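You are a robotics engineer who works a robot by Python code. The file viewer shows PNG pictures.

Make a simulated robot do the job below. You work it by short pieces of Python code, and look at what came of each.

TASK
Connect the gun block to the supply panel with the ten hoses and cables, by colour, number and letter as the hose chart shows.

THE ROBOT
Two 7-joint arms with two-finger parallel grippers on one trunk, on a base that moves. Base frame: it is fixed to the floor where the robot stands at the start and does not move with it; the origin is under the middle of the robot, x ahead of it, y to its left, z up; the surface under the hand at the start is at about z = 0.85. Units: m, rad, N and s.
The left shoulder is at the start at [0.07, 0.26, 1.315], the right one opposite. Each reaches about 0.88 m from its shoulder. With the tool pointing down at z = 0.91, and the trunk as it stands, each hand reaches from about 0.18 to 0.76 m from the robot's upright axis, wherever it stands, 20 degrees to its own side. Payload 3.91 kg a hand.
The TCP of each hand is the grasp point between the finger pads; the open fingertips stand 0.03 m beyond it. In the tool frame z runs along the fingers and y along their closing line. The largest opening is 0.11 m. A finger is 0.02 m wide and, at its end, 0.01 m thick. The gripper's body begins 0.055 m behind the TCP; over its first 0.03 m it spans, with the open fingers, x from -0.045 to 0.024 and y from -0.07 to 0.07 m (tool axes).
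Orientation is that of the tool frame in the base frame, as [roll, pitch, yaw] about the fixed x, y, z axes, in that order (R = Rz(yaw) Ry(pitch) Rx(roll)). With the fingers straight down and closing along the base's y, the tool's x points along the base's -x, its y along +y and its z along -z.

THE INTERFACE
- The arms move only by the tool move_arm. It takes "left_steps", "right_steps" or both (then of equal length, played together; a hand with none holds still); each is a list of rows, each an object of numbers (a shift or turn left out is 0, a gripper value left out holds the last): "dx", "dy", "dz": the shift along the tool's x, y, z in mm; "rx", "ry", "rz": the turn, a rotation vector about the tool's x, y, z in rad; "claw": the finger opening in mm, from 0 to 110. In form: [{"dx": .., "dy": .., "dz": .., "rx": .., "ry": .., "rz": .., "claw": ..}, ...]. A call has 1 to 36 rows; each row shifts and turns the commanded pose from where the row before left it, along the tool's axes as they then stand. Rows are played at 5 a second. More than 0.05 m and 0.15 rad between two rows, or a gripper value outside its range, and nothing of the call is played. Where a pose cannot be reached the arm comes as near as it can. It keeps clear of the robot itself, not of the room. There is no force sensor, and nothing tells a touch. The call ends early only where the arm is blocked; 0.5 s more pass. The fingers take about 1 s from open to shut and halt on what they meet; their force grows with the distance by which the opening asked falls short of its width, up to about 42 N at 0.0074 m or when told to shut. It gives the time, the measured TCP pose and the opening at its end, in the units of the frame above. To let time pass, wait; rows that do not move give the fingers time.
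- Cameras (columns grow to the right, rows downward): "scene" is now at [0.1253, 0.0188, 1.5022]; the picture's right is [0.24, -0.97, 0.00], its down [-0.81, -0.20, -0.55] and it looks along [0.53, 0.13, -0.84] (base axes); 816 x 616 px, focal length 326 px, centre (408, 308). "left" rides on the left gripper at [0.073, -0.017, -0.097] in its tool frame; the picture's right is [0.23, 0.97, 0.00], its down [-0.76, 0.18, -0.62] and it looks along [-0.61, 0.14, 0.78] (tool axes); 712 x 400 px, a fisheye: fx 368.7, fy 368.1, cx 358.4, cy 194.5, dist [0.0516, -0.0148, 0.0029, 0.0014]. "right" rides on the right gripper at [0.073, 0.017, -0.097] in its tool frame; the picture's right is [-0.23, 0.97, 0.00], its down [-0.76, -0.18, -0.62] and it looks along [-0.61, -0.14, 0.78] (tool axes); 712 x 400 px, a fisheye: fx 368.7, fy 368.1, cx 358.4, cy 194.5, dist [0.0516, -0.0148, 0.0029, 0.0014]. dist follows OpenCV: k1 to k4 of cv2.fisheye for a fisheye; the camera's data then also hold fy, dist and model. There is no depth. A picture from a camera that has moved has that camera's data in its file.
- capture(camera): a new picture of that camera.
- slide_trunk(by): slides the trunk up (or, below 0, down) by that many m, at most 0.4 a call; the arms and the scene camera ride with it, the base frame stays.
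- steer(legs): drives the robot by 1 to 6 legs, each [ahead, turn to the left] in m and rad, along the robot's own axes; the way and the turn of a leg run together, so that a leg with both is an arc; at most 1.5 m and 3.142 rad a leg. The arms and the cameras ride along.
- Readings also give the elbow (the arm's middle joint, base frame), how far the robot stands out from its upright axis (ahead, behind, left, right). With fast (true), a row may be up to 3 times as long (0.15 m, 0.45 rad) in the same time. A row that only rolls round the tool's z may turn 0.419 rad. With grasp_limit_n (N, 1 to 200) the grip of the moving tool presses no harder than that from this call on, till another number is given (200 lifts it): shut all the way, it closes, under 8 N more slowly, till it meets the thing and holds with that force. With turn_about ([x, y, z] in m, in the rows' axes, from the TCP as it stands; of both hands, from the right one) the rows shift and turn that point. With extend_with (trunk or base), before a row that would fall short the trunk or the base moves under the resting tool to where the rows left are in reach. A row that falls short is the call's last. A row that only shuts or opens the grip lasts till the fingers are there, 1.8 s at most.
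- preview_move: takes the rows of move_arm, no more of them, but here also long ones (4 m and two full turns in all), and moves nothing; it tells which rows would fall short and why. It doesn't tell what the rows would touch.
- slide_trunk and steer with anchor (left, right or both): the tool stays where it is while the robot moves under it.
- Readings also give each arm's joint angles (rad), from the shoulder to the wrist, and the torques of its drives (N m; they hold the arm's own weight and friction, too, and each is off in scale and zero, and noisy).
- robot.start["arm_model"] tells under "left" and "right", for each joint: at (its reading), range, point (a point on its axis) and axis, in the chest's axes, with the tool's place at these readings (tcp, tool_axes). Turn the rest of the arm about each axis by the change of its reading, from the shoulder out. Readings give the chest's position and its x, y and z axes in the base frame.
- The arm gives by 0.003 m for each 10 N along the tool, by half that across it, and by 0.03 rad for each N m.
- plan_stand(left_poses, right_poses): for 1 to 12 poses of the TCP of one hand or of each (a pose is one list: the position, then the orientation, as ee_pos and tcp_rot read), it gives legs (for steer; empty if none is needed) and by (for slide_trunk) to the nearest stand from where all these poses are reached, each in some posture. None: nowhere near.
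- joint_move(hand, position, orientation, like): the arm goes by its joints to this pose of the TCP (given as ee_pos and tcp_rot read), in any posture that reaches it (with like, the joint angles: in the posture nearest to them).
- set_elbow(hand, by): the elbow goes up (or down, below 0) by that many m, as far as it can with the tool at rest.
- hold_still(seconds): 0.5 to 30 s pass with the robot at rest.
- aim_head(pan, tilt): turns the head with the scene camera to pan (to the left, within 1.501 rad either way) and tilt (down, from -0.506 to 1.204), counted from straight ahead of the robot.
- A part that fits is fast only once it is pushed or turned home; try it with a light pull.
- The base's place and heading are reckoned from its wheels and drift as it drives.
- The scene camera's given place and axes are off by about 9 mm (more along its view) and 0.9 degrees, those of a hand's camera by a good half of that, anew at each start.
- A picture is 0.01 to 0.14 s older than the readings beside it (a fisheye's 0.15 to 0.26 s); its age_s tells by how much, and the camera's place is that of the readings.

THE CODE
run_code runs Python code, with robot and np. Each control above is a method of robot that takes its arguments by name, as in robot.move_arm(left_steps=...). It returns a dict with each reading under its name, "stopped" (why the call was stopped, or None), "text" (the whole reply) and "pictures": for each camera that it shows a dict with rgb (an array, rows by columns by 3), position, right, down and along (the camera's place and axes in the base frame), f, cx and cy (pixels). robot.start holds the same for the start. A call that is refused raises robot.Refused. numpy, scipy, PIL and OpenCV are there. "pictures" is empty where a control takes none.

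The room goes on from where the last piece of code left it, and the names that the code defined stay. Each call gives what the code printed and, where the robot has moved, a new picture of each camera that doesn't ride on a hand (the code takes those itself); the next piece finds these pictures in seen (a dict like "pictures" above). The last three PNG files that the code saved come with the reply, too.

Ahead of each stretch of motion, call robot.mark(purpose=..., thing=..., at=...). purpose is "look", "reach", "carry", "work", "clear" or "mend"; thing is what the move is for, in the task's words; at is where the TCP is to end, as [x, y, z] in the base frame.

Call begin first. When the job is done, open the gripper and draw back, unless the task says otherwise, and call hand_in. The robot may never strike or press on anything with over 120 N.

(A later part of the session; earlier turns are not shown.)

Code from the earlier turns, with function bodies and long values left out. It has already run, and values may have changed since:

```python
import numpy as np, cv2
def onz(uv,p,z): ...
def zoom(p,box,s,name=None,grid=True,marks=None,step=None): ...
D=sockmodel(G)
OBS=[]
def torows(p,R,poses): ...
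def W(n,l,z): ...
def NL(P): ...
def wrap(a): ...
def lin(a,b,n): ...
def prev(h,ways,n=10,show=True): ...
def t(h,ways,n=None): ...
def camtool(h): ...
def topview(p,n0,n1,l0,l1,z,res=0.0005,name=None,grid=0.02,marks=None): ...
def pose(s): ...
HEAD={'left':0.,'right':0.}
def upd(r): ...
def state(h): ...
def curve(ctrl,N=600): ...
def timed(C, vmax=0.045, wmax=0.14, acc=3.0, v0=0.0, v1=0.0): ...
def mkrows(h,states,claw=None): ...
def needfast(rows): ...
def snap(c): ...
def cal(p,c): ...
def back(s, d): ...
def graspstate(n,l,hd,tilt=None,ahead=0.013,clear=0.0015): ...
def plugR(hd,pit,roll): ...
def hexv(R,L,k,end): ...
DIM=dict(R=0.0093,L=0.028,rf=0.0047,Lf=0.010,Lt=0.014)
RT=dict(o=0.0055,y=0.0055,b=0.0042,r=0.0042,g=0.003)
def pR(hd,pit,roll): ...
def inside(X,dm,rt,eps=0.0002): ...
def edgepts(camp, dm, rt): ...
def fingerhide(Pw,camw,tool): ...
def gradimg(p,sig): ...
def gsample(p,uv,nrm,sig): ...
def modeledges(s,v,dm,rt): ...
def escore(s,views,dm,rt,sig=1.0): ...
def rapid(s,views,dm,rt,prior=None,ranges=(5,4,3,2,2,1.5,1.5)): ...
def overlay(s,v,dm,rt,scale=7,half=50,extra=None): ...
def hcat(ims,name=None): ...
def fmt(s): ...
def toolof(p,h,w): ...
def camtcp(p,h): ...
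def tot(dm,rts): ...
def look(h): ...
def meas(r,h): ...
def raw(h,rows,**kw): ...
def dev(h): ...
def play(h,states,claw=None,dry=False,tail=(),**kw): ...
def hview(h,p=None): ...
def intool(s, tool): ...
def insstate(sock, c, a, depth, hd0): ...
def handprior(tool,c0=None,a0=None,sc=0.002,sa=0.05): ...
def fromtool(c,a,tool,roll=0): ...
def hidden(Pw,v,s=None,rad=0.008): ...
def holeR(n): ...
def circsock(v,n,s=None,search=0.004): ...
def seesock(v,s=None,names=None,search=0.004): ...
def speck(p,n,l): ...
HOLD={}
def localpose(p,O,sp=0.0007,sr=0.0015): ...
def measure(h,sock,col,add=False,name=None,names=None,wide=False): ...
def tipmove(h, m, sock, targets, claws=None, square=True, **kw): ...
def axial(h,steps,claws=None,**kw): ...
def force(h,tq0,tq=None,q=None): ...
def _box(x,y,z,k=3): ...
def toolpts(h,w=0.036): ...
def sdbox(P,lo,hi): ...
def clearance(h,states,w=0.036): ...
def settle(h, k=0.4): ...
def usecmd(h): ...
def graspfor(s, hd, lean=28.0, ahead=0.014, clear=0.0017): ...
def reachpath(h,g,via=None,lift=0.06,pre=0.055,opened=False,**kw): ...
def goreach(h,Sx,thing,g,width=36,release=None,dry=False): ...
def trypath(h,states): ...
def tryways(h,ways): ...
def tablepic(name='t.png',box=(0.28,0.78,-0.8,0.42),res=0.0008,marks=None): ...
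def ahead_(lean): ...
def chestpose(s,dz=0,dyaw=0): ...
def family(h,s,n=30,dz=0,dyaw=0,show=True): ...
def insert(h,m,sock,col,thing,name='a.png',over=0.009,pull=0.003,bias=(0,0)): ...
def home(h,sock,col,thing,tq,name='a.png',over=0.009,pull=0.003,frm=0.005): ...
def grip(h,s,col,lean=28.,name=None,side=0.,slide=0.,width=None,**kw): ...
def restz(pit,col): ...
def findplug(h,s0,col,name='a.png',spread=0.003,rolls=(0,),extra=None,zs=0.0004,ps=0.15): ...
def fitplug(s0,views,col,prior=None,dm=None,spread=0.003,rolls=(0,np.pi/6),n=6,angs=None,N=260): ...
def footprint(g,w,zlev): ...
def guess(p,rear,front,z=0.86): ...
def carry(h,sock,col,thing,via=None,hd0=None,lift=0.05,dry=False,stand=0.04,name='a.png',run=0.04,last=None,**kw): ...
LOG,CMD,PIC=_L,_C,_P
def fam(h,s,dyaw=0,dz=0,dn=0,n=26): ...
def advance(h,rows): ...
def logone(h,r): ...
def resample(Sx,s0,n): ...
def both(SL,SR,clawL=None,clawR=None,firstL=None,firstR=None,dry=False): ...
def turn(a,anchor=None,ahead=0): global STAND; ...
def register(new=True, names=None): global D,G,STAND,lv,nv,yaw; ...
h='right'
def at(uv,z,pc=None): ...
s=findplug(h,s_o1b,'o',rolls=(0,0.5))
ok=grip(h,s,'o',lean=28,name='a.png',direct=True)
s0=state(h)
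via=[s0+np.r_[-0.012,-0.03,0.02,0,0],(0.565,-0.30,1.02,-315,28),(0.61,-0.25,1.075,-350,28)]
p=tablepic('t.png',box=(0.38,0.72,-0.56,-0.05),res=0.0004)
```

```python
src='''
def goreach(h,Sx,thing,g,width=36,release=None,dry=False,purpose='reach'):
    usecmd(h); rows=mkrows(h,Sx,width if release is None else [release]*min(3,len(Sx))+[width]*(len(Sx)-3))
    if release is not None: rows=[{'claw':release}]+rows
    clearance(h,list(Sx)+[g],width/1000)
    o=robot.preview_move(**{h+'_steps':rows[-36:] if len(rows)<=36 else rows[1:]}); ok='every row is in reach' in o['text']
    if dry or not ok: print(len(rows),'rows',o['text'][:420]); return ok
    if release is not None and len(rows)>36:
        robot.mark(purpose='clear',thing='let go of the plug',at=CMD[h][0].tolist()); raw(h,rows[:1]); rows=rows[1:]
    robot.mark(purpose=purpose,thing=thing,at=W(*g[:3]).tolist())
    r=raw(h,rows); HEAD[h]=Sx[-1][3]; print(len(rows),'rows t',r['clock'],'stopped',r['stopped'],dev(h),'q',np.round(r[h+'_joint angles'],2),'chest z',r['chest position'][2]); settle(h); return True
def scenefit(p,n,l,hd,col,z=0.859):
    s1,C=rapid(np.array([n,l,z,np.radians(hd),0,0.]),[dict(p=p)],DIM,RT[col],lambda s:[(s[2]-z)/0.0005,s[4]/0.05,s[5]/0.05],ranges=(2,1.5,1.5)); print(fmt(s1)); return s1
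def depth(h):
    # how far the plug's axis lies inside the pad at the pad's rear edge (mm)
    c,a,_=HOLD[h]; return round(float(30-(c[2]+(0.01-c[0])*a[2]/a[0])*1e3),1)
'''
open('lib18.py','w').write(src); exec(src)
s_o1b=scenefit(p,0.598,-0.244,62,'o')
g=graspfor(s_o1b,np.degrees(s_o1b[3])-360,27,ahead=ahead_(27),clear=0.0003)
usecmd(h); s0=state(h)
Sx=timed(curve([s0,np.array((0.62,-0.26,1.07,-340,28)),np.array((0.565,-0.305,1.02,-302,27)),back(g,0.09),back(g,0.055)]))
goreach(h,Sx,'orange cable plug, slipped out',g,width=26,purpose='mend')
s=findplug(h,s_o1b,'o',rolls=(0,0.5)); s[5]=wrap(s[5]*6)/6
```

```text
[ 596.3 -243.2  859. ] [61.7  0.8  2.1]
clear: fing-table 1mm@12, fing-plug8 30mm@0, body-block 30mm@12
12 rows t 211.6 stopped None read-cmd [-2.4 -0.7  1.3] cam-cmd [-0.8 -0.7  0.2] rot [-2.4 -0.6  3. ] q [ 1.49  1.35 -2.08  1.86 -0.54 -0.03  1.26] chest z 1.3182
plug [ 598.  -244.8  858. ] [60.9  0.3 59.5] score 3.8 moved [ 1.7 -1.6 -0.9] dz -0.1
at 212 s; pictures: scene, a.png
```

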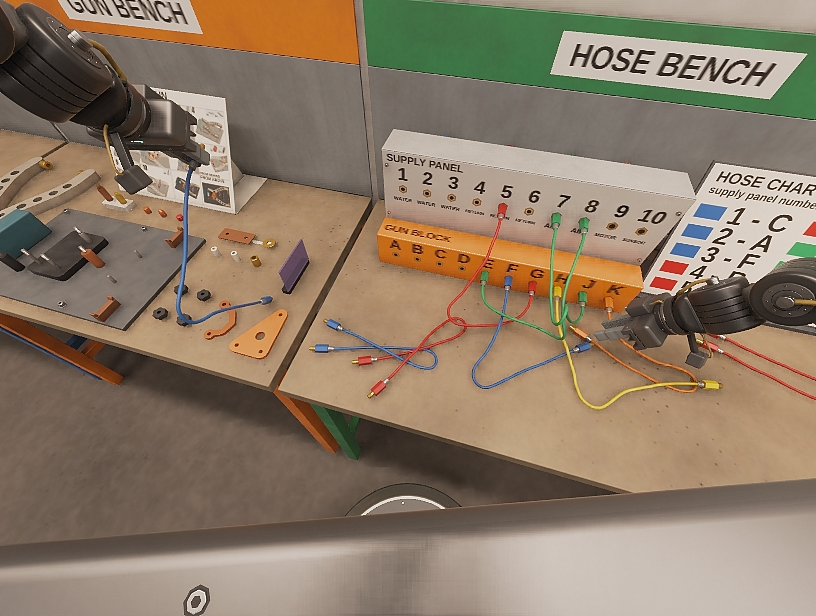

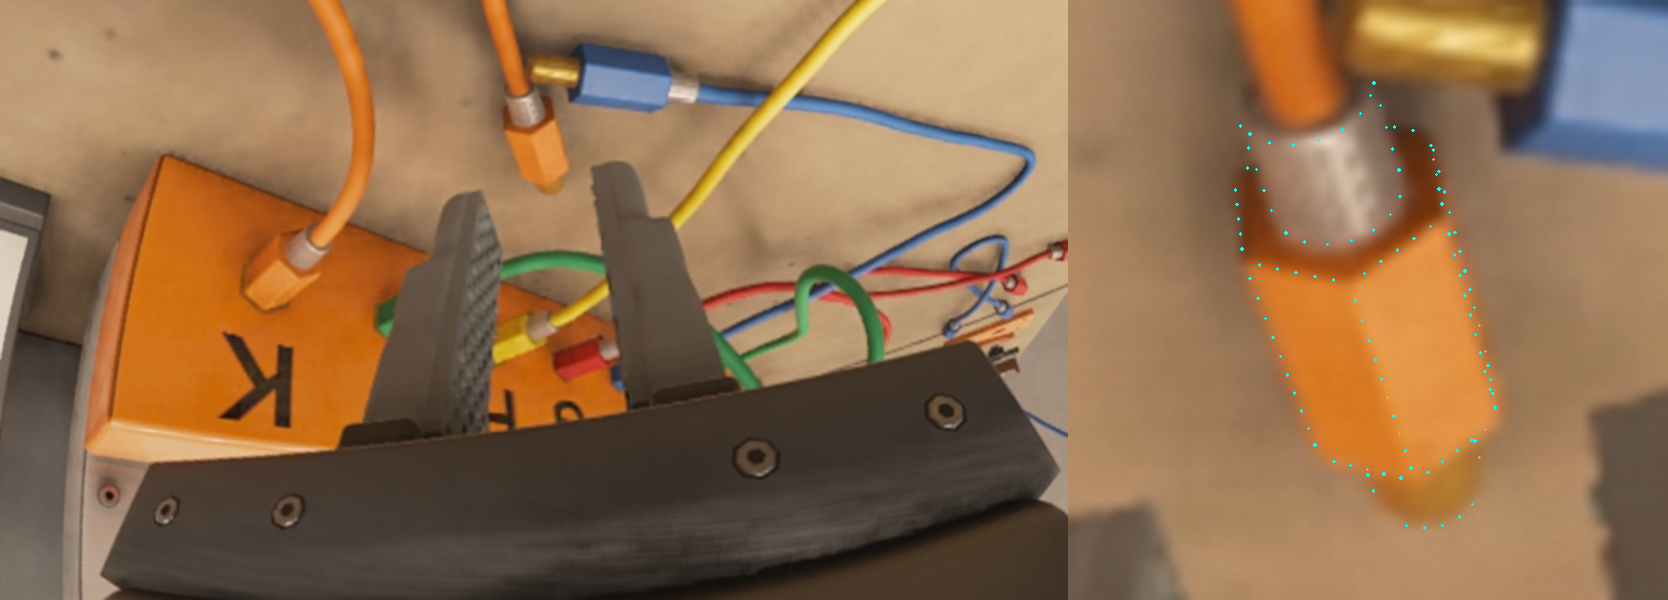

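```python
src=open('lib14.py').read().replace("tail=[{'claw':0}]","tail=[{'dz':0},{'claw':0}]").replace("**{'ahead':ahead_(lean),**kw}","**{'ahead':ahead_(lean),'clear':0.0005,**kw}").replace("'score %.1f'%sc)","'score %.1f'%sc,'depth',depth(h))").replace("and np.linalg.norm(c-c0)<0.004","and np.linalg.norm(c-c0)<0.004 and depth(h)>7")
open('lib19.py','w').write(src); exec(src)
print('last depth',depth(h))
ok=grip(h,s,'o',lean=27,name='a.png',direct=True); print(ok)
```

```text
last depth 7.5
right 10 rows t 214.0 stopped None at [ 593.2 -253.7  881.7] [-299.1   27.5] err [1.8 3.  0.3] grip 0.0175 q [ 1.4   1.21 -2.13  1.75 -0.4  -0.06  1.29] chest z 1.3126 
    read-cmd [-0.2  1.3 -0.5] cam-cmd [1.5 2.6 0.2] rot [-1.1 -2.9  1.7]
in hand [ 0.4  0.1 26. ] lean 26.6 roll 0.8 planned [-1.4  0.  27. ] score 3.2 depth 8.9
True
at 214 s; pictures: scene, a.png
```

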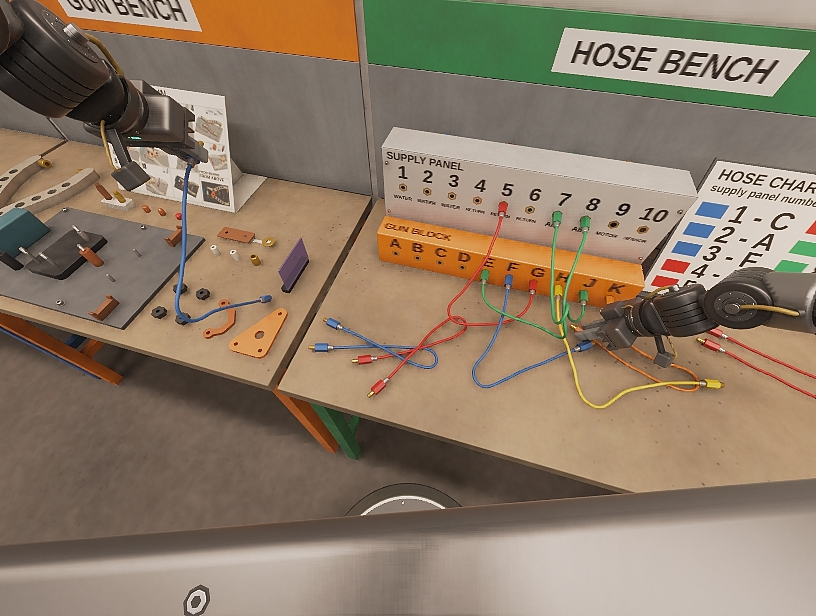

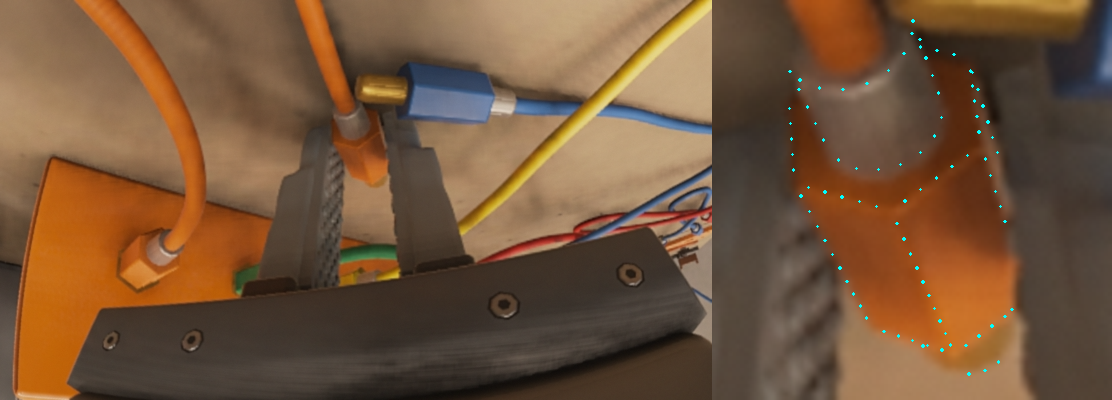

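```python
usecmd(h); s0=state(h)
via=[s0+np.r_[-0.013,-0.024,0.035,0,0],(0.57,-0.295,1.02,-318,27),(0.615,-0.25,1.075,-350,27)]
m=carry(h,'9','o','orange cable plug to panel socket 9',via=via,lift=0,run=0.035,vmax=0.033)
```

```text
clear: fing-panel 4mm@13, body-panel 10mm@13, fing-table 19mm@0
   -> every row is in reach
right 14 rows t 217.2 stopped None at [ 695.  -234.  1063.7] [-360.7   26.6] err [2.1 1.3 0.2] grip 0.0175 q [ 1.75  1.02 -1.88  1.79 -1.18 -0.35  2.65] chest z 1.3172 
    read-cmd [1.7 0.3 0.8] cam-cmd [2.1 1.3 0.2] rot [-4.5 -0.1  1.7]
sockets off l,z: 6(-0.2,0.3|r4.74 n48 c0.30) 9(0.5,-0.0|r5.99 n28 c0.32)
in hand [ 0.5  0.1 25.5] lean 28.6 side 0.0 | tip-socket [-23.8   0.8  -0.3] plug yaw,pitch,roll [-0.6 -2.   0.8] | pic corr [-0.5  0.  -0.5 -0.1  0.  -1.1]
at 217 s; pictures: scene, a.png
```

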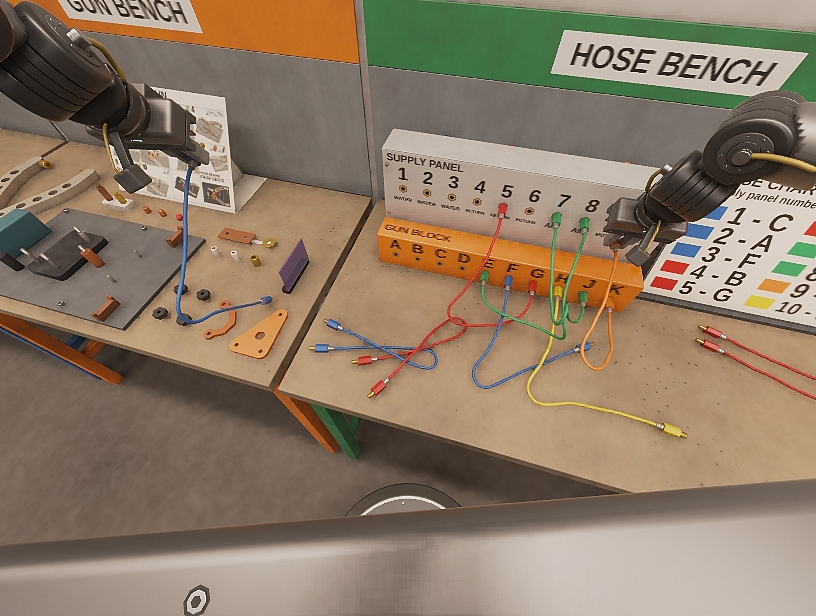

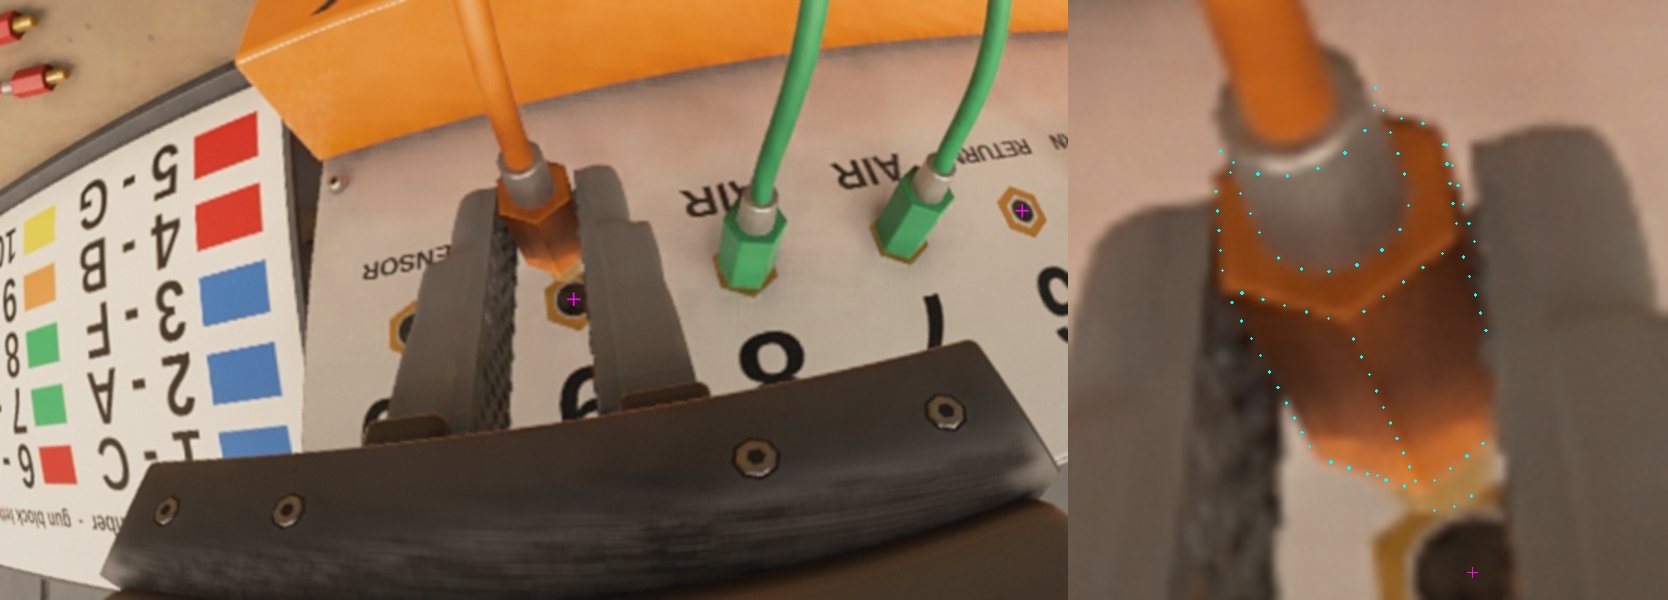

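```python
ok,m3=insert(h,m,'9','o','the orange plug',pull=0.0035,bias=(0.0001,0.0005))
```

```text
t 219.0 stopped None read-cmd [-0.5  0.4  0. ] cam-cmd [ 1.5  0.7 -0.6] rot [-1.2  1.3 -0. ] tq [13.54, -1.25, 9.06, -1.5, 1.3, -1.4, -0.05]
sockets off l,z: 9?(-3.1,3.1|r6.18 n14 c0.82) 10(1.2,0.6|r6.01 n34 c0.35)
in hand [ 0.8  0.1 24.8] lean 28.4 side -0.3 | tip-socket [ 4.5 -1.  -0. ] plug yaw,pitch,roll [-0.4  0.1  0.3] | pic corr [-0.9 -0.3 -0.2  0.2 -0.6  0.1]
  entered: force [2.5 0.6 2.8]
t 220.5 stopped None read-cmd [-7.2  0.2 -1.1] cam-cmd [-7.5 -0.4  0. ] rot [-3.1 14.8 -3.1] tq [17.52, -1.47, 10.07, -7.24, 2.59, -4.6, -0.06] grip 0.0175
sockets off l,z: 10(-0.8,-0.1|r6.13 n48 c0.36)
in hand [ 0.5  0.2 25.1] lean 27.9 side 0.2 | tip-socket [14.5 -0.   0.4] plug yaw,pitch,roll [ 0.4 -0.2  0.3] | pic corr [ 0.6 -0.   0.2  0.   0.4  0. ]
  pressed: force [19.5 -4.   2. ]
t 221.3 stopped None read-cmd [ 4.6  1.6 -0.8] cam-cmd [ 4.5  0.6 -1. ] rot [ -0.8 -10.3   2.7] tq [11.69, -1.57, 7.32, 1.29, -0.33, 1.12, 0.03] grip 0.0175
sockets off l,z: 10(0.1,-0.7|r6.11 n48 c0.37)
in hand [ 0.5  0.2 24.9] lean 27.9 side 0.2 | tip-socket [14.3 -0.1  0.9] plug yaw,pitch,roll [-0.   1.3  0.8] | pic corr [-0.1  0.6 -0.  -0.4 -0.1 -0.1]
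  pulled: force [-12.7   1.8   4.9]
HOLDS
at 221 s; pictures: scene, a.png
```

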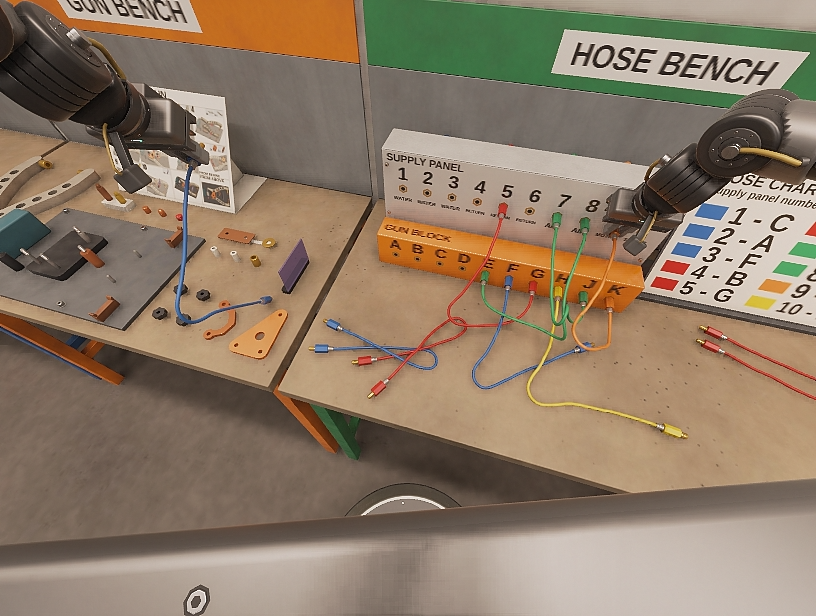

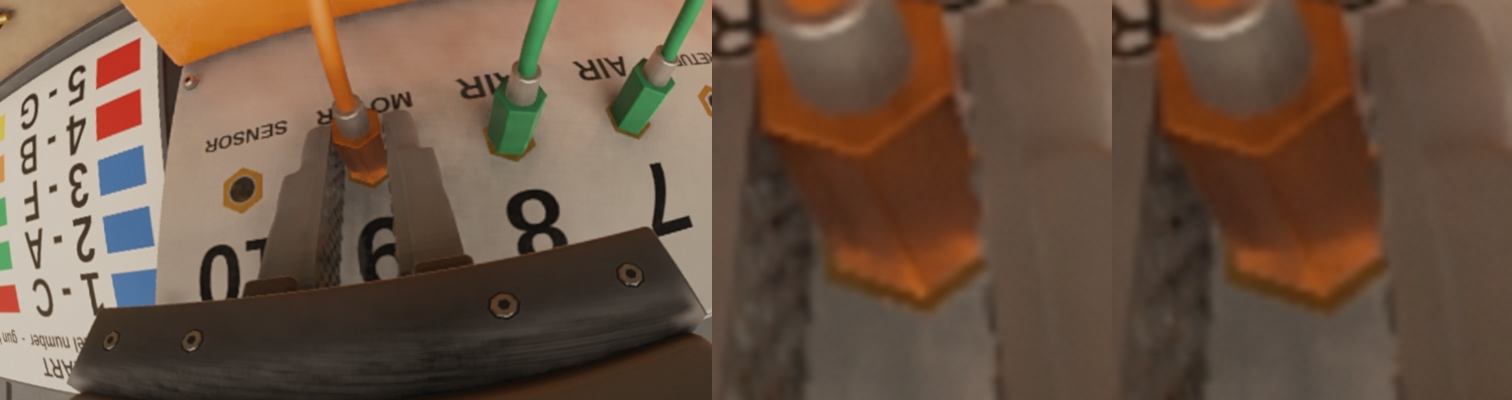

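```python
p=tablepic('t.png',box=(0.30,0.72,-0.62,-0.0),res=0.0004)
```

```text
at 221 s; pictures: t.png
```

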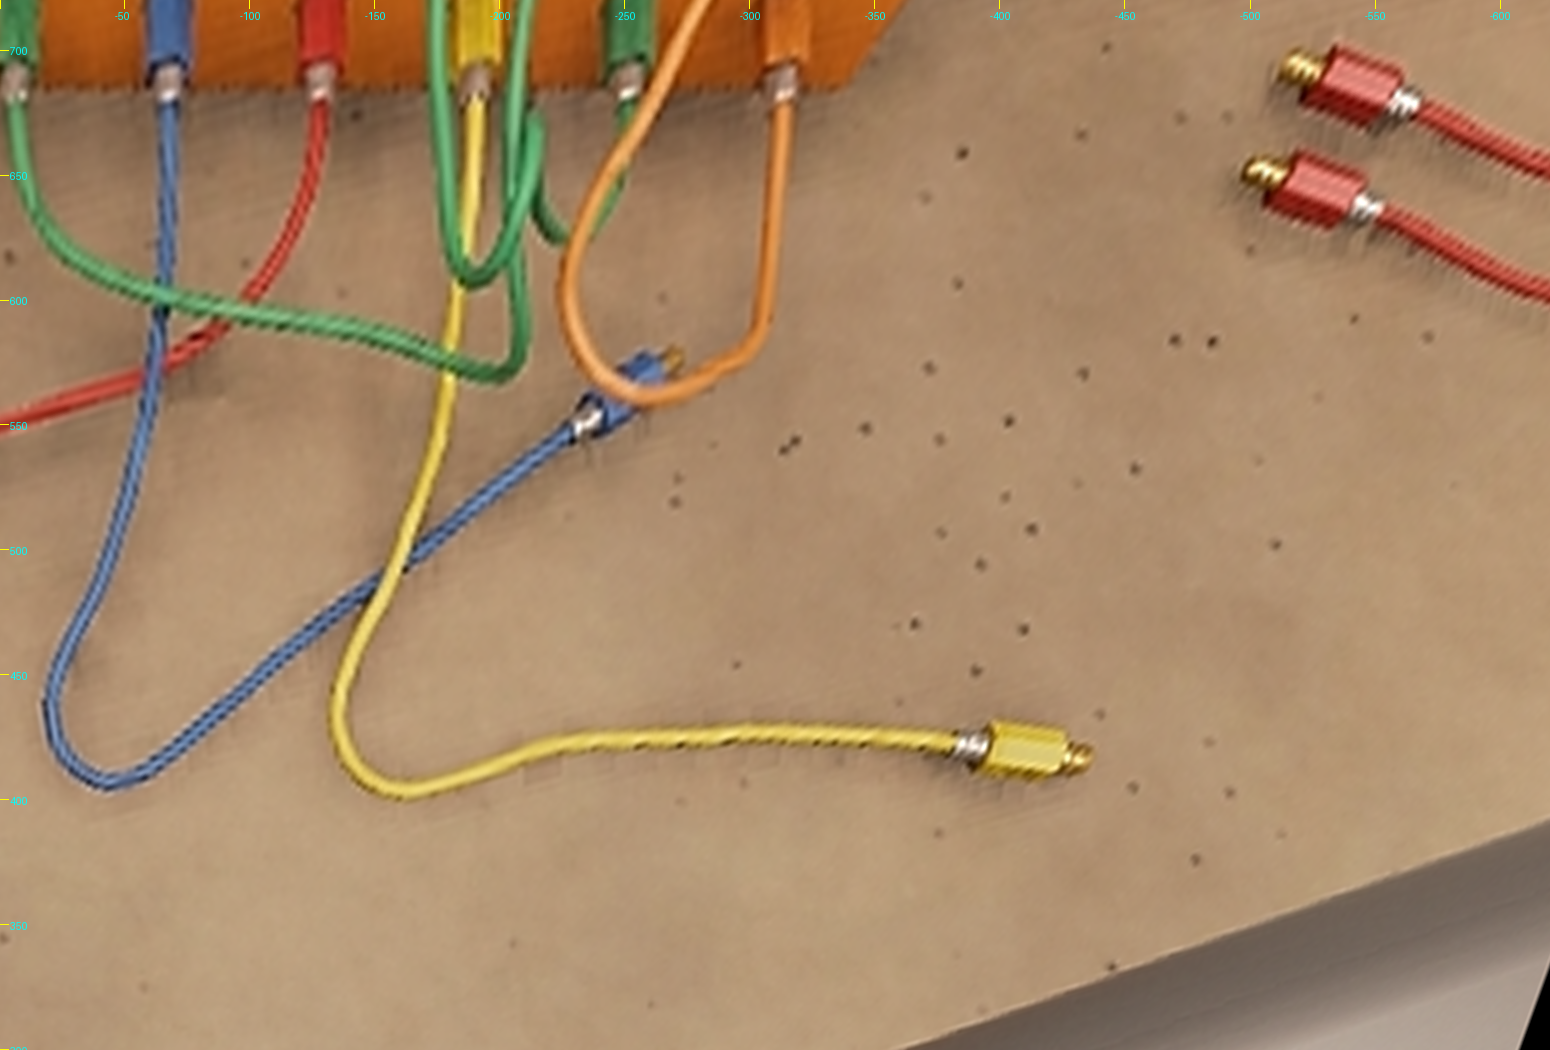

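```python
s_y1b=scenefit(p,0.419,-0.411,-97,'y')
g=graspfor(s_y1b,np.degrees(s_y1b[3]),28,ahead=ahead_(28),clear=0.0005)
for via in [[(0.60,-0.30,1.14,-310,22),(0.50,-0.37,1.10,-200,15),(0.44,-0.37,1.02,-125,22)]]:
    Sx=reachpath(h,g,via=via,lift=0.045,pre=0.055,wmax=0.17)
    print(len(Sx)); goreach(h,Sx,'yellow cable plug (for socket 10)',g,width=30,release=30,dry=True)
    trypath(h,list(Sx)+[g])
```

```text
[ 418.4 -410.6  859. ] [-97.1   0.9  -0.1]
31
clear: fing-table 1mm@31, fing-plug9 5mm@0, fing-panel 12mm@0
32 rows every row is in reach
   -> every row is in reach
at 221 s; pictures: scene
```

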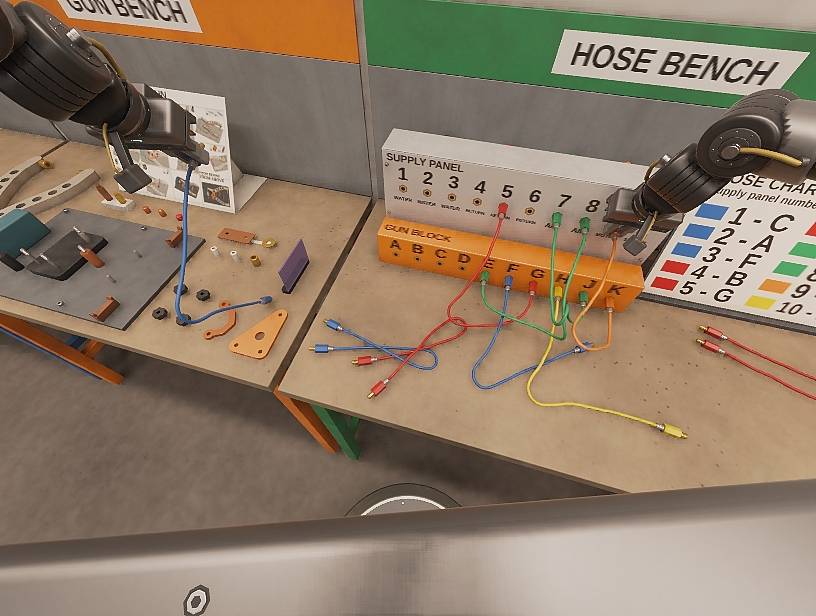

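```python
g2=g.copy(); g2[3]-=360
print(fam(h,g2)); print(fam(h,g))
tryways(h,[(0.60,-0.33,1.10,-375,25),back(g2,0.1),g2])
```

```text
n9 marg 0.12 [ 1.2 -0.3  1.9  2.1  0.8 -0.4 -1.1]
n8 marg 0.16 [ 1.3 -0.2  2.1  2.1  0.7 -0.4 -1.1]
   -> (row 13: joint 5, 7 at its end (1 is at the shoulder); short by 0.017 m and 0.122 rad; another posture of the arm reaches the last pose; with extend_with the robot looks for a place from which the row n rows 12
at 221 s; pictures: scene
```

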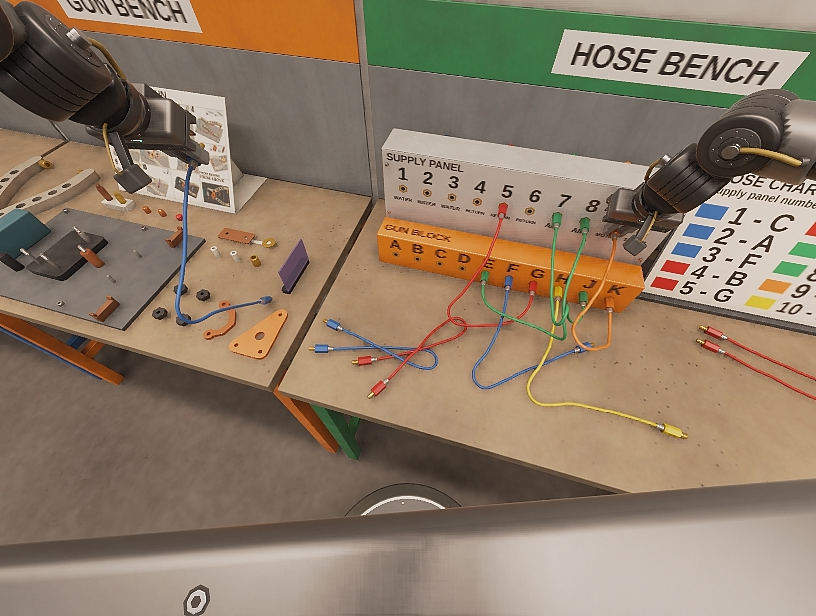

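```python
goreach(h,Sx,'yellow cable plug (for socket 10)',g,width=30,release=30)
s=findplug(h,s_y1b,'y',rolls=(0,0.5)); s[5]=wrap(s[5]*6)/6
```

```text
clear: fing-table 1mm@31, fing-plug9 5mm@0, fing-panel 12mm@0
32 rows t 228.4 stopped None read-cmd [-0.7 -1.4  0.2] cam-cmd [-0.7  0.4 -0.5] rot [1.1 2.1 2.2] q [ 1.7   0.9  -2.57  2.22 -1.29 -0.37 -1.37] chest z 1.319
plug [ 419.5 -404.   857.8] [-98.1   0.4  -2.7] score 4.3 moved [ 1.   6.5 -1.2] dz -0.4
at 229 s; pictures: scene, a.png
```

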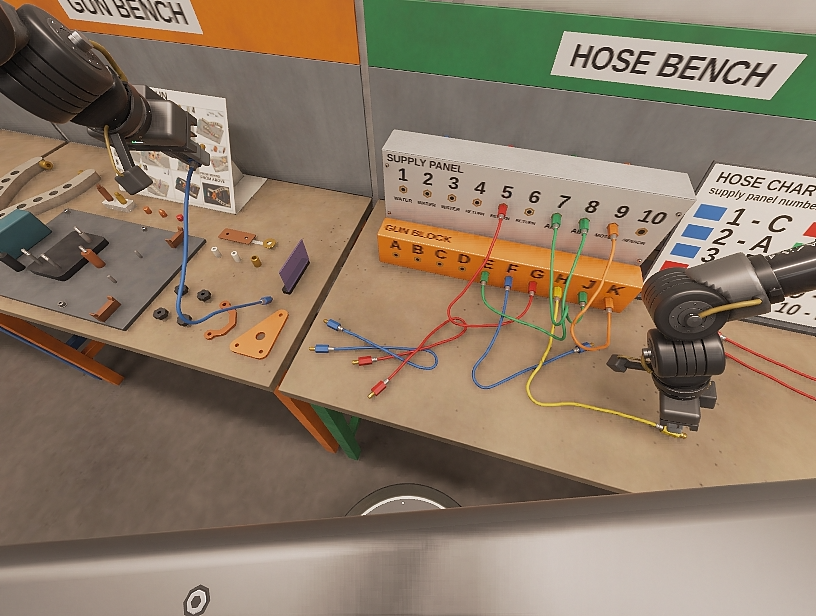

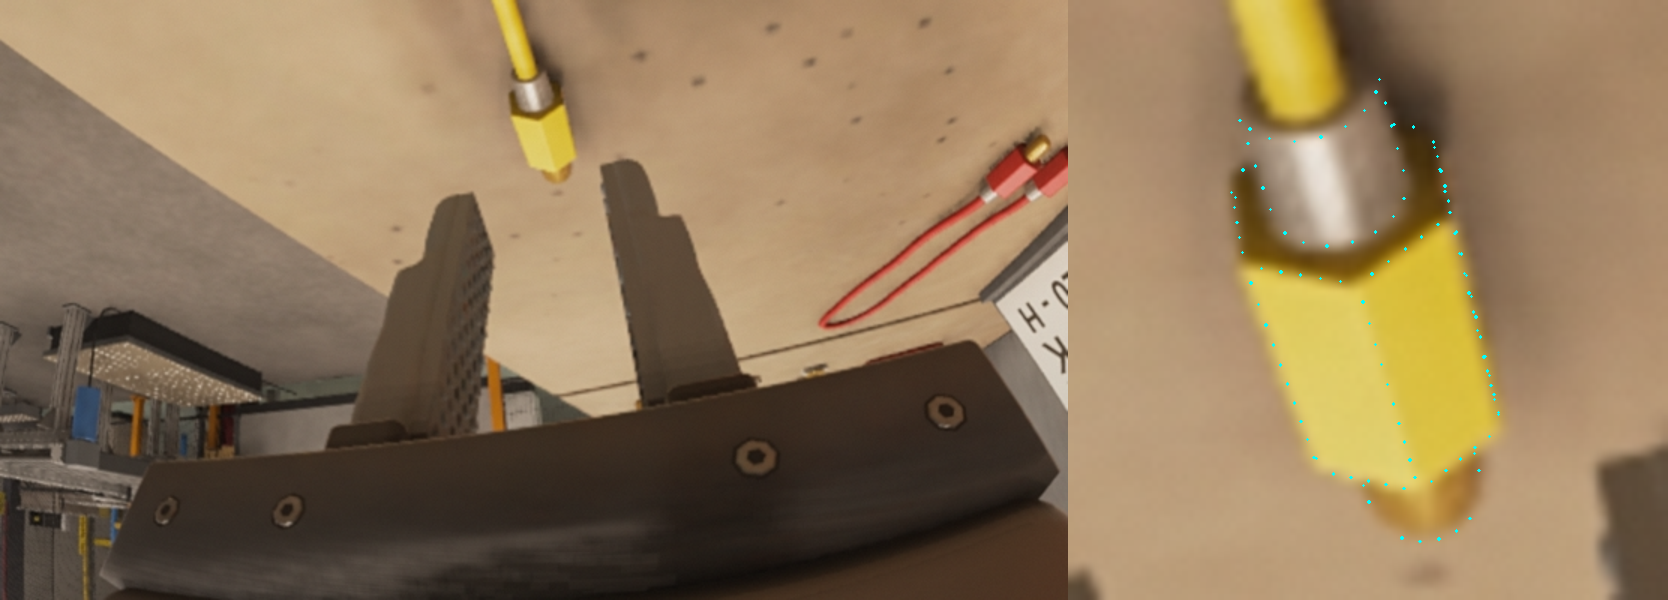

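```python
ok=grip(h,s,'y',lean=28,name='a.png',direct=True); print(ok)
via=[(0.45,-0.37,1.06,-135,22),(0.50,-0.33,1.13,-215,15),(0.59,-0.30,1.11,-315,22)]
Sx=carry(h,'10','y','yellow cable plug to panel socket 10',via=via,lift=0.06,run=0.035,dry=True,wmax=0.17)
```

```text
right 10 rows t 231.2 stopped None at [ 423.6 -390.1  882.2] [-97.9  28.4] err [ 2.1 -0.   1.1] grip 0.0169 q [ 1.5   0.98 -2.43  2.08 -1.28 -0.46 -1.5 ] chest z 1.3175 
    read-cmd [-1.   0.   1.1] cam-cmd [1.6 0.6 0.6] rot [-0.5  1.7 -1.3]
in hand [-1.8 -0.  27.1] lean 28.1 roll -3.1 planned [-1.4  0.  27.3] score 3.7 depth 9.2
True
clear: body-chart -5mm@31, fing-panel 6mm@31, body-panel 16mm@31
   -> every row is in reach
32 rows
at 231 s; pictures: scene, a.png
```

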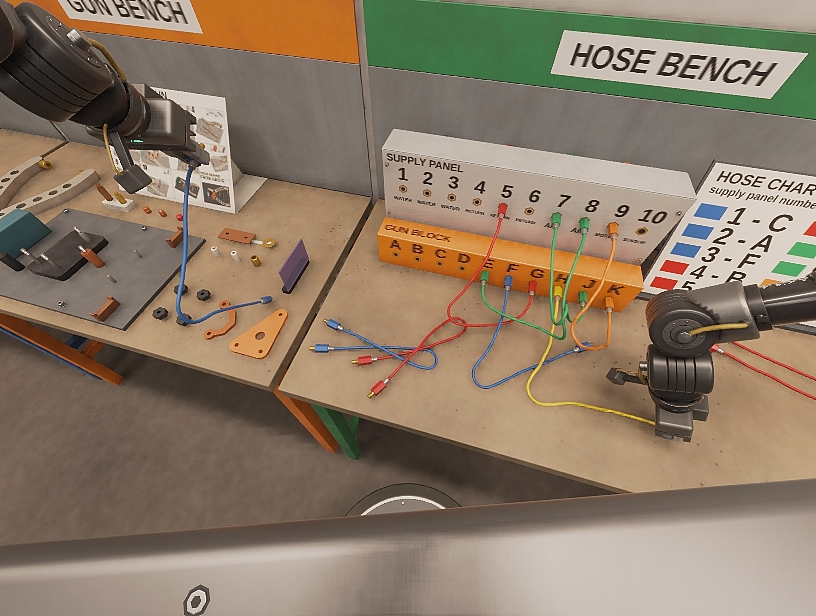

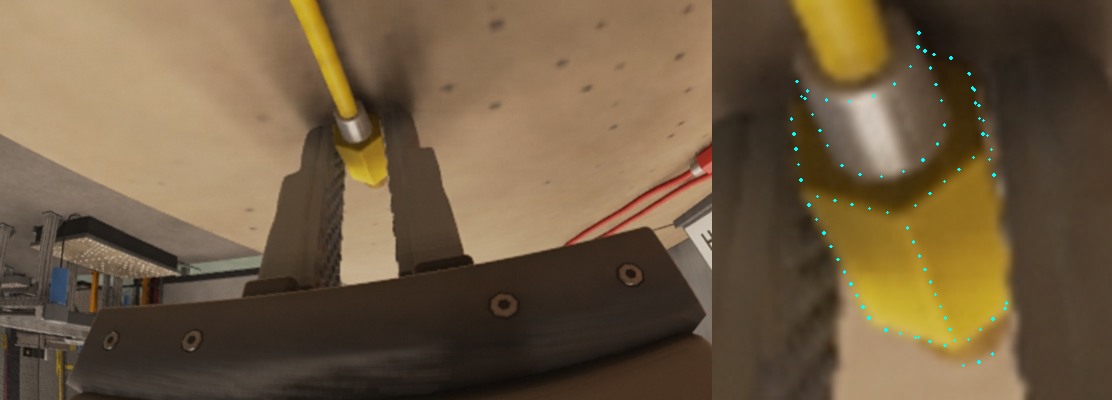

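```python
pc=cal(snap('scene'),'scene')
def onl(uv,p,l):
    a=NL(np.ravel(onz(np.array(uv,float),p,0.9))); c=NL(p['position']); t=(l-c[1])/(a[1]-c[1]); return c+t*(a-c)
for uv in [(717,163),(690,208),(668,248)]: print(uv,onl(uv,pc,-0.35).round(3),onl(uv,pc,-0.37).round(3))
zoom(pc,(620,140,816,340),4,'a.png')
```

```text
(717, 163) [ 0.802 -0.35   1.177] [ 0.836 -0.37   1.16 ]
(690, 208) [ 0.772 -0.35   1.101] [ 0.805 -0.37   1.08 ]
(668, 248) [ 0.736 -0.35   1.027] [ 0.768 -0.37   1.003]
at 231 s; pictures: a.png
```

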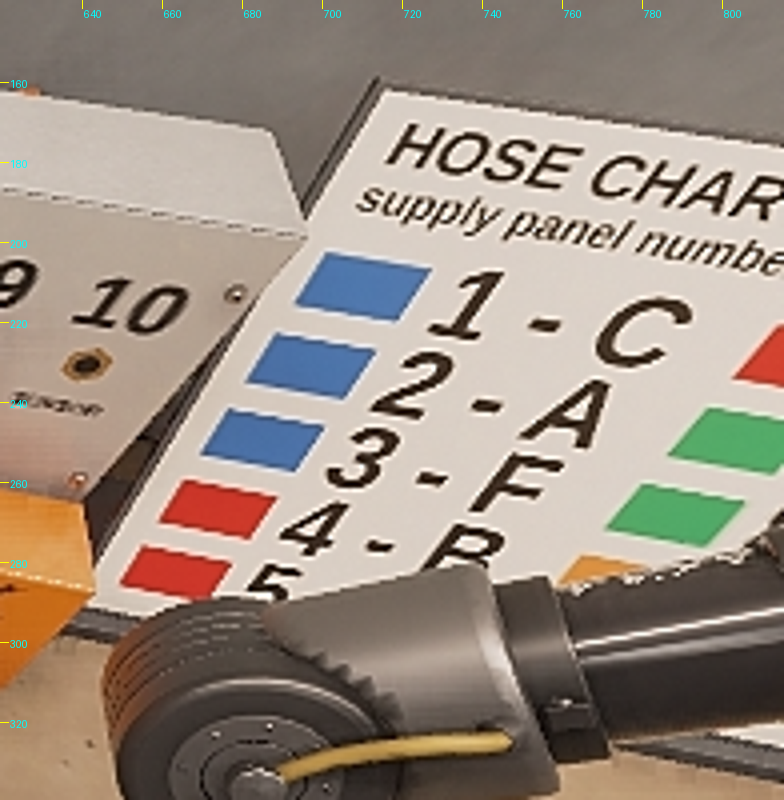

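```python
src=open('lib11.py').read(); i=src.index('def clearance'); j=src.index('def settle')
s2=src[i:j].replace("chart=([0.738,-0.82,0],[1,-0.35,1.2])","chart=([0.738,-0.82,0],[1,-0.35,1.0]),chart2=([0.775,-0.82,0],[1,-0.35,1.2])"); exec(s2); open('lib20.py','w').write(s2)
m=carry(h,'10','y','yellow cable plug to panel socket 10',via=via,lift=0.06,run=0.035,wmax=0.17)
```

```text
clear: fing-panel 6mm@31, body-panel 16mm@31, fing-table 30mm@0
   -> every row is in reach
right 32 rows t 238.1 stopped None at [ 692.7 -292.6 1064.1] [-359.8   28.4] err [2.9 0.6 0.9] grip 0.0172 q [ 1.93  1.14 -2.14  1.82 -1.03 -0.33  2.53] chest z 1.3151 
    read-cmd [0.8 0.  0. ] cam-cmd [2.9 0.6 0.9] rot [ 1.4 -4.1 -2.8]
sockets off l,z: 10(0.7,2.0|r6.03 n22 c0.27)
in hand [-1.   0.4 26.3] lean 26.0 side 0.6 | tip-socket [-23.9   0.8   0.8] plug yaw,pitch,roll [ 0.8  2.3 11.5] | pic corr [-0.8 -1.5  0.1  0.9 -0.6 -0.1]
at 238 s; pictures: scene, a.png
```

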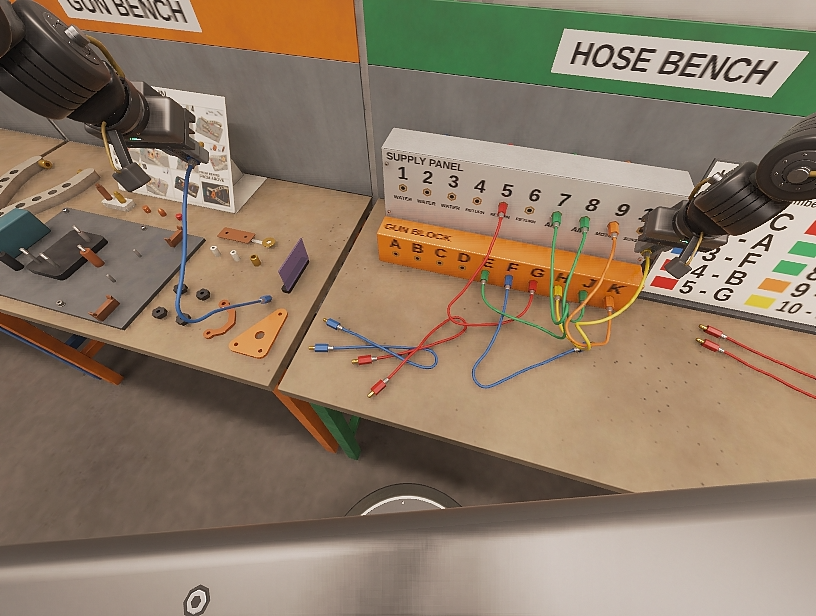

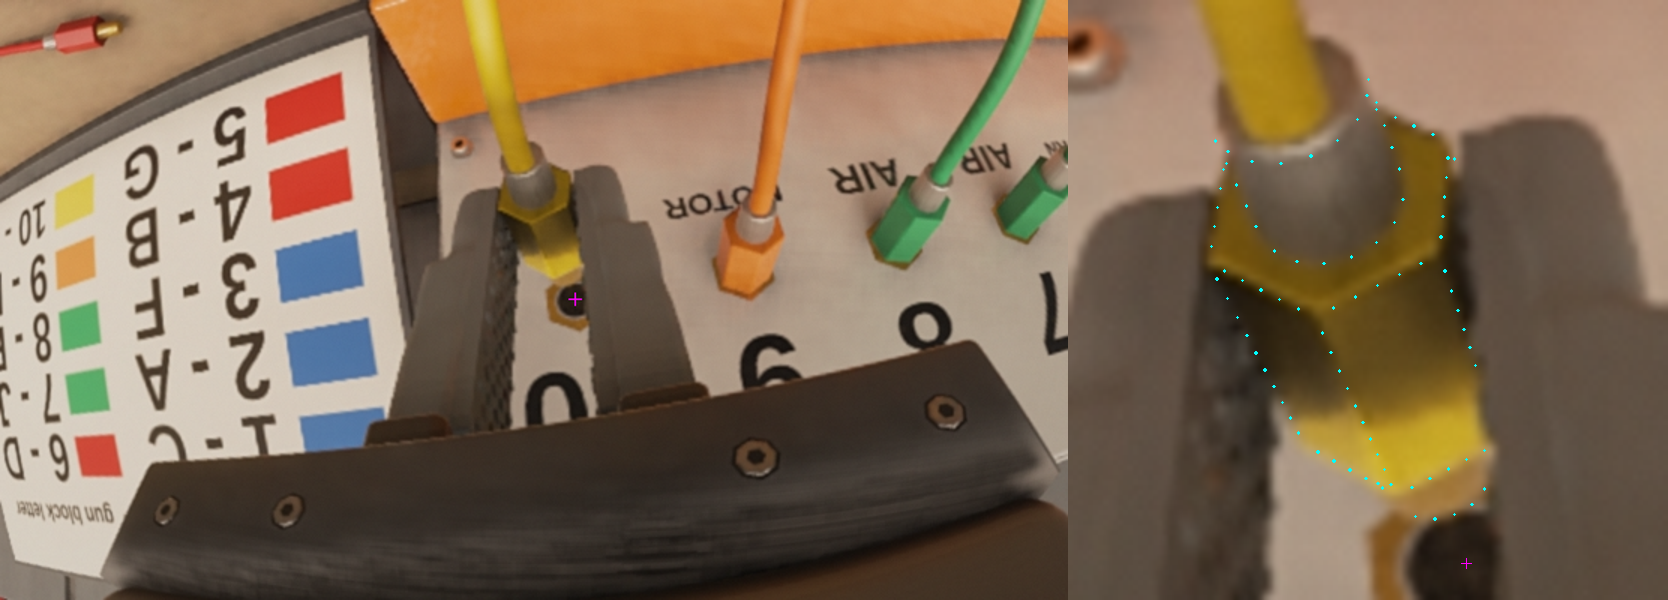

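```python
src='''
COL={**{k:'b' for k in '123ACF'},**{k:'r' for k in '456BDG'},**{k:'g' for k in '78EJ'},'9':'o','K':'o','10':'y','H':'y'}
def seated(h,names,p=None,show=None):
    # fit the seated plugs; prints their offset from the home pose
    v=hview(h) if p is None else dict(p=p); ims=[]; out={}
    for n in names:
        q=NL(D[n])-[0.014,0,0]; best=None
        for roll in np.arange(6)*np.pi/18:
            s,C=rapid(np.r_[q,0,0,roll],[v],DIM,RT[COL[n]],lambda s:[s[3]/0.005,s[4]/0.005,(s[0]-q[0])/0.003]); sc=escore(s,[v],DIM,RT[COL[n]],0.8)
            if best is None or sc>best[0]: best=(sc,s)
        print(n,'off',((best[1][:3]-q)*1e3).round(1),'roll %.0f score %.1f'%(np.degrees(best[1][5]),best[0])); out[n]=best[1][:3]-q
        ims.append(overlay(best[1],v,DIM,RT[COL[n]],5,40))
    if show: hcat(ims,show)
    return out
'''
open('lib21.py','w').write(src); exec(src)
seated(h,['9','8','7'],show='a.png')
tq=m['tq']; m2=measure(h,'10','y',wide=True); m2['tq']=tq
```

```text
9 off [0.6 0.1 1.2] roll 1 score 3.7
8 off [1.3 0.2 0.8] roll -14 score 4.0
7 off [-0.1 -1.3  1.5] roll 1 score 4.1
sockets off l,z: 10(0.7,2.0|r6.03 n22 c0.27)
in hand [-0.9  0.4 26.1] lean 25.9 side 0.6 | tip-socket [-24.    0.8   1. ] plug yaw,pitch,roll [ 0.8  2.4 11.9] | pic corr [-0.8 -1.5  0.1  0.9 -0.6 -0.1]
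at 238 s; pictures: a.png
```

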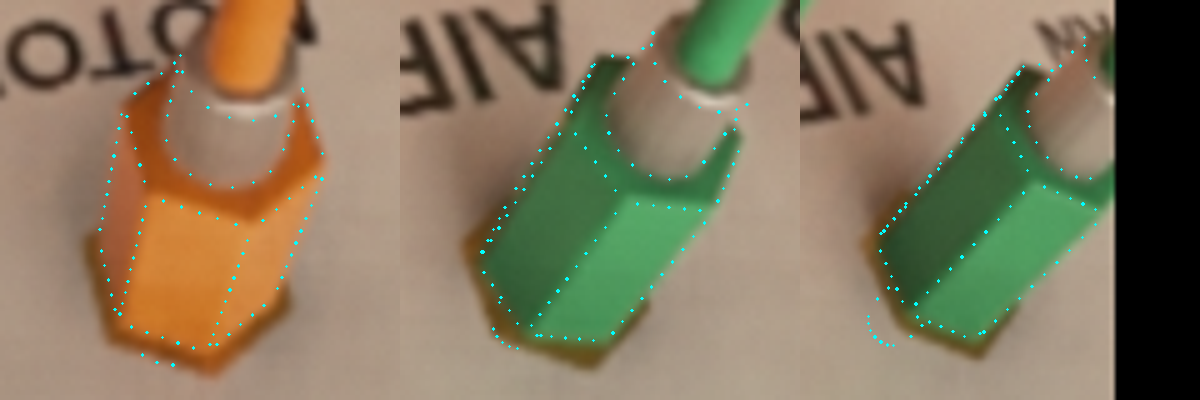

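```python
ok,m3=insert(h,m,'10','y','the yellow plug',pull=0.0035,bias=(0.0001,0.0005))
```

```text
t 239.6 stopped None read-cmd [-1.7 -1.2 -0.8] cam-cmd [-1.9 -0.2  0.9] rot [2.  3.6 5.3] tq [12.13, -4.19, 7.83, -3.27, 0.77, -1.39, -0.08]
sockets off l,z: 
in hand [-0.8  0.3 25.8] lean 25.5 side -0.1 | tip-socket [ 1.2 -0.6  2.7] plug yaw,pitch,roll [-1.1  0.2 10.5] | pic corr [0. 0. 0. 0. 0. 0.]
  entered: force [ 3.1 -1.8  0.5]
sockets off l,z: 
in hand [-0.8  0.3 25.8] lean 25.5 side -0.1 | tip-socket [ 1.2 -0.6  2.7] plug yaw,pitch,roll [-1.1  0.2 10.5] | pic corr [0. 0. 0. 0. 0. 0.]
NOT ENTERED
at 240 s; pictures: scene, a.png
```

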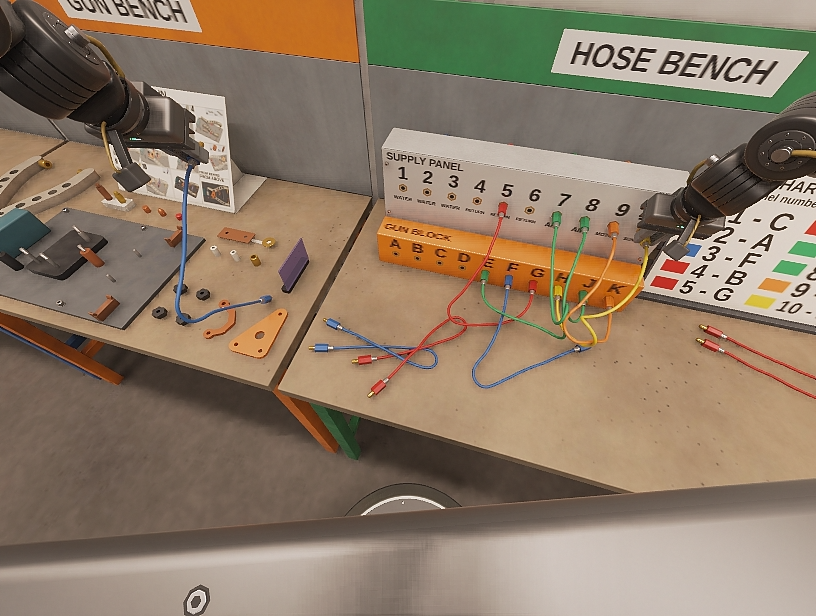

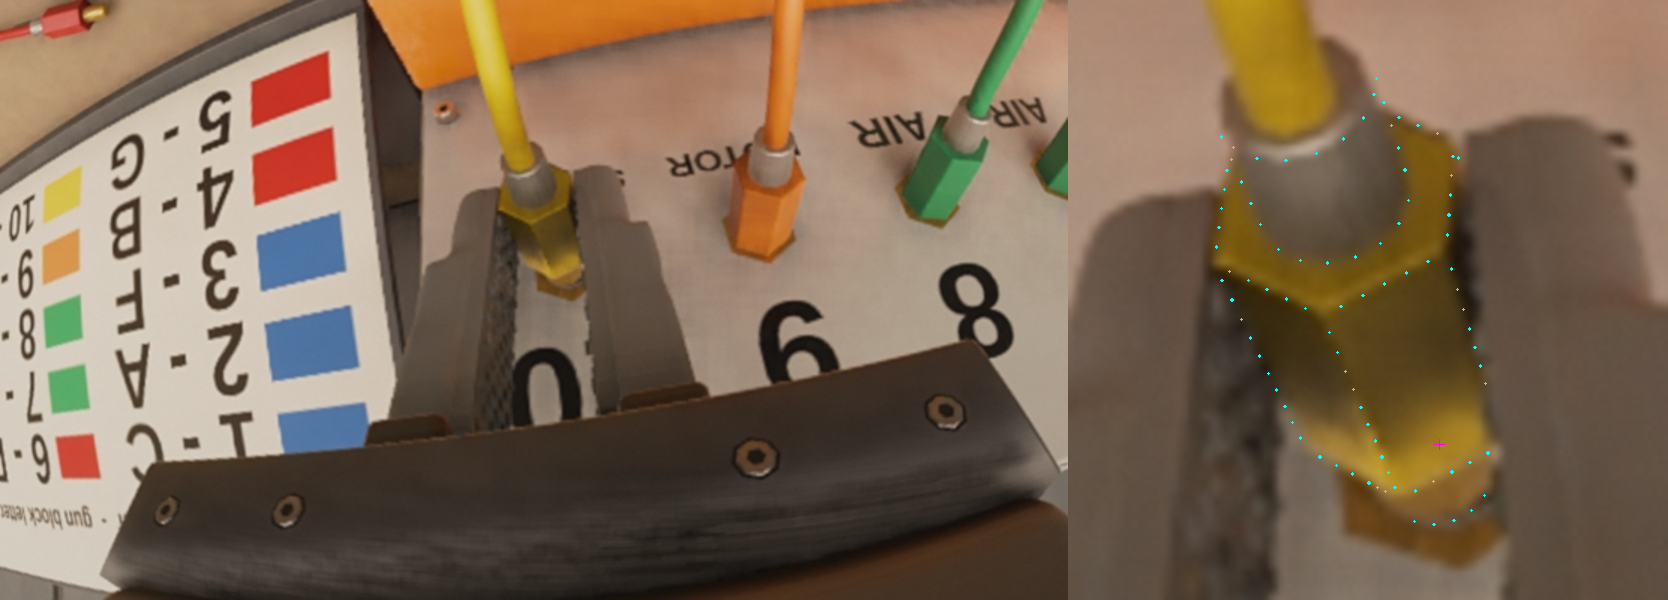

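```python
o=seated(h,['9','8'],show='b.png')
zoom(PIC[h],(335,150,410,225),12,'a.png',grid=False)
```

```text
9 off [-0.3 -0.2  0.6] roll -0 score 3.4
8 off [0.1 0.  0.2] roll -15 score 4.0
at 240 s; pictures: b.png, a.png
```

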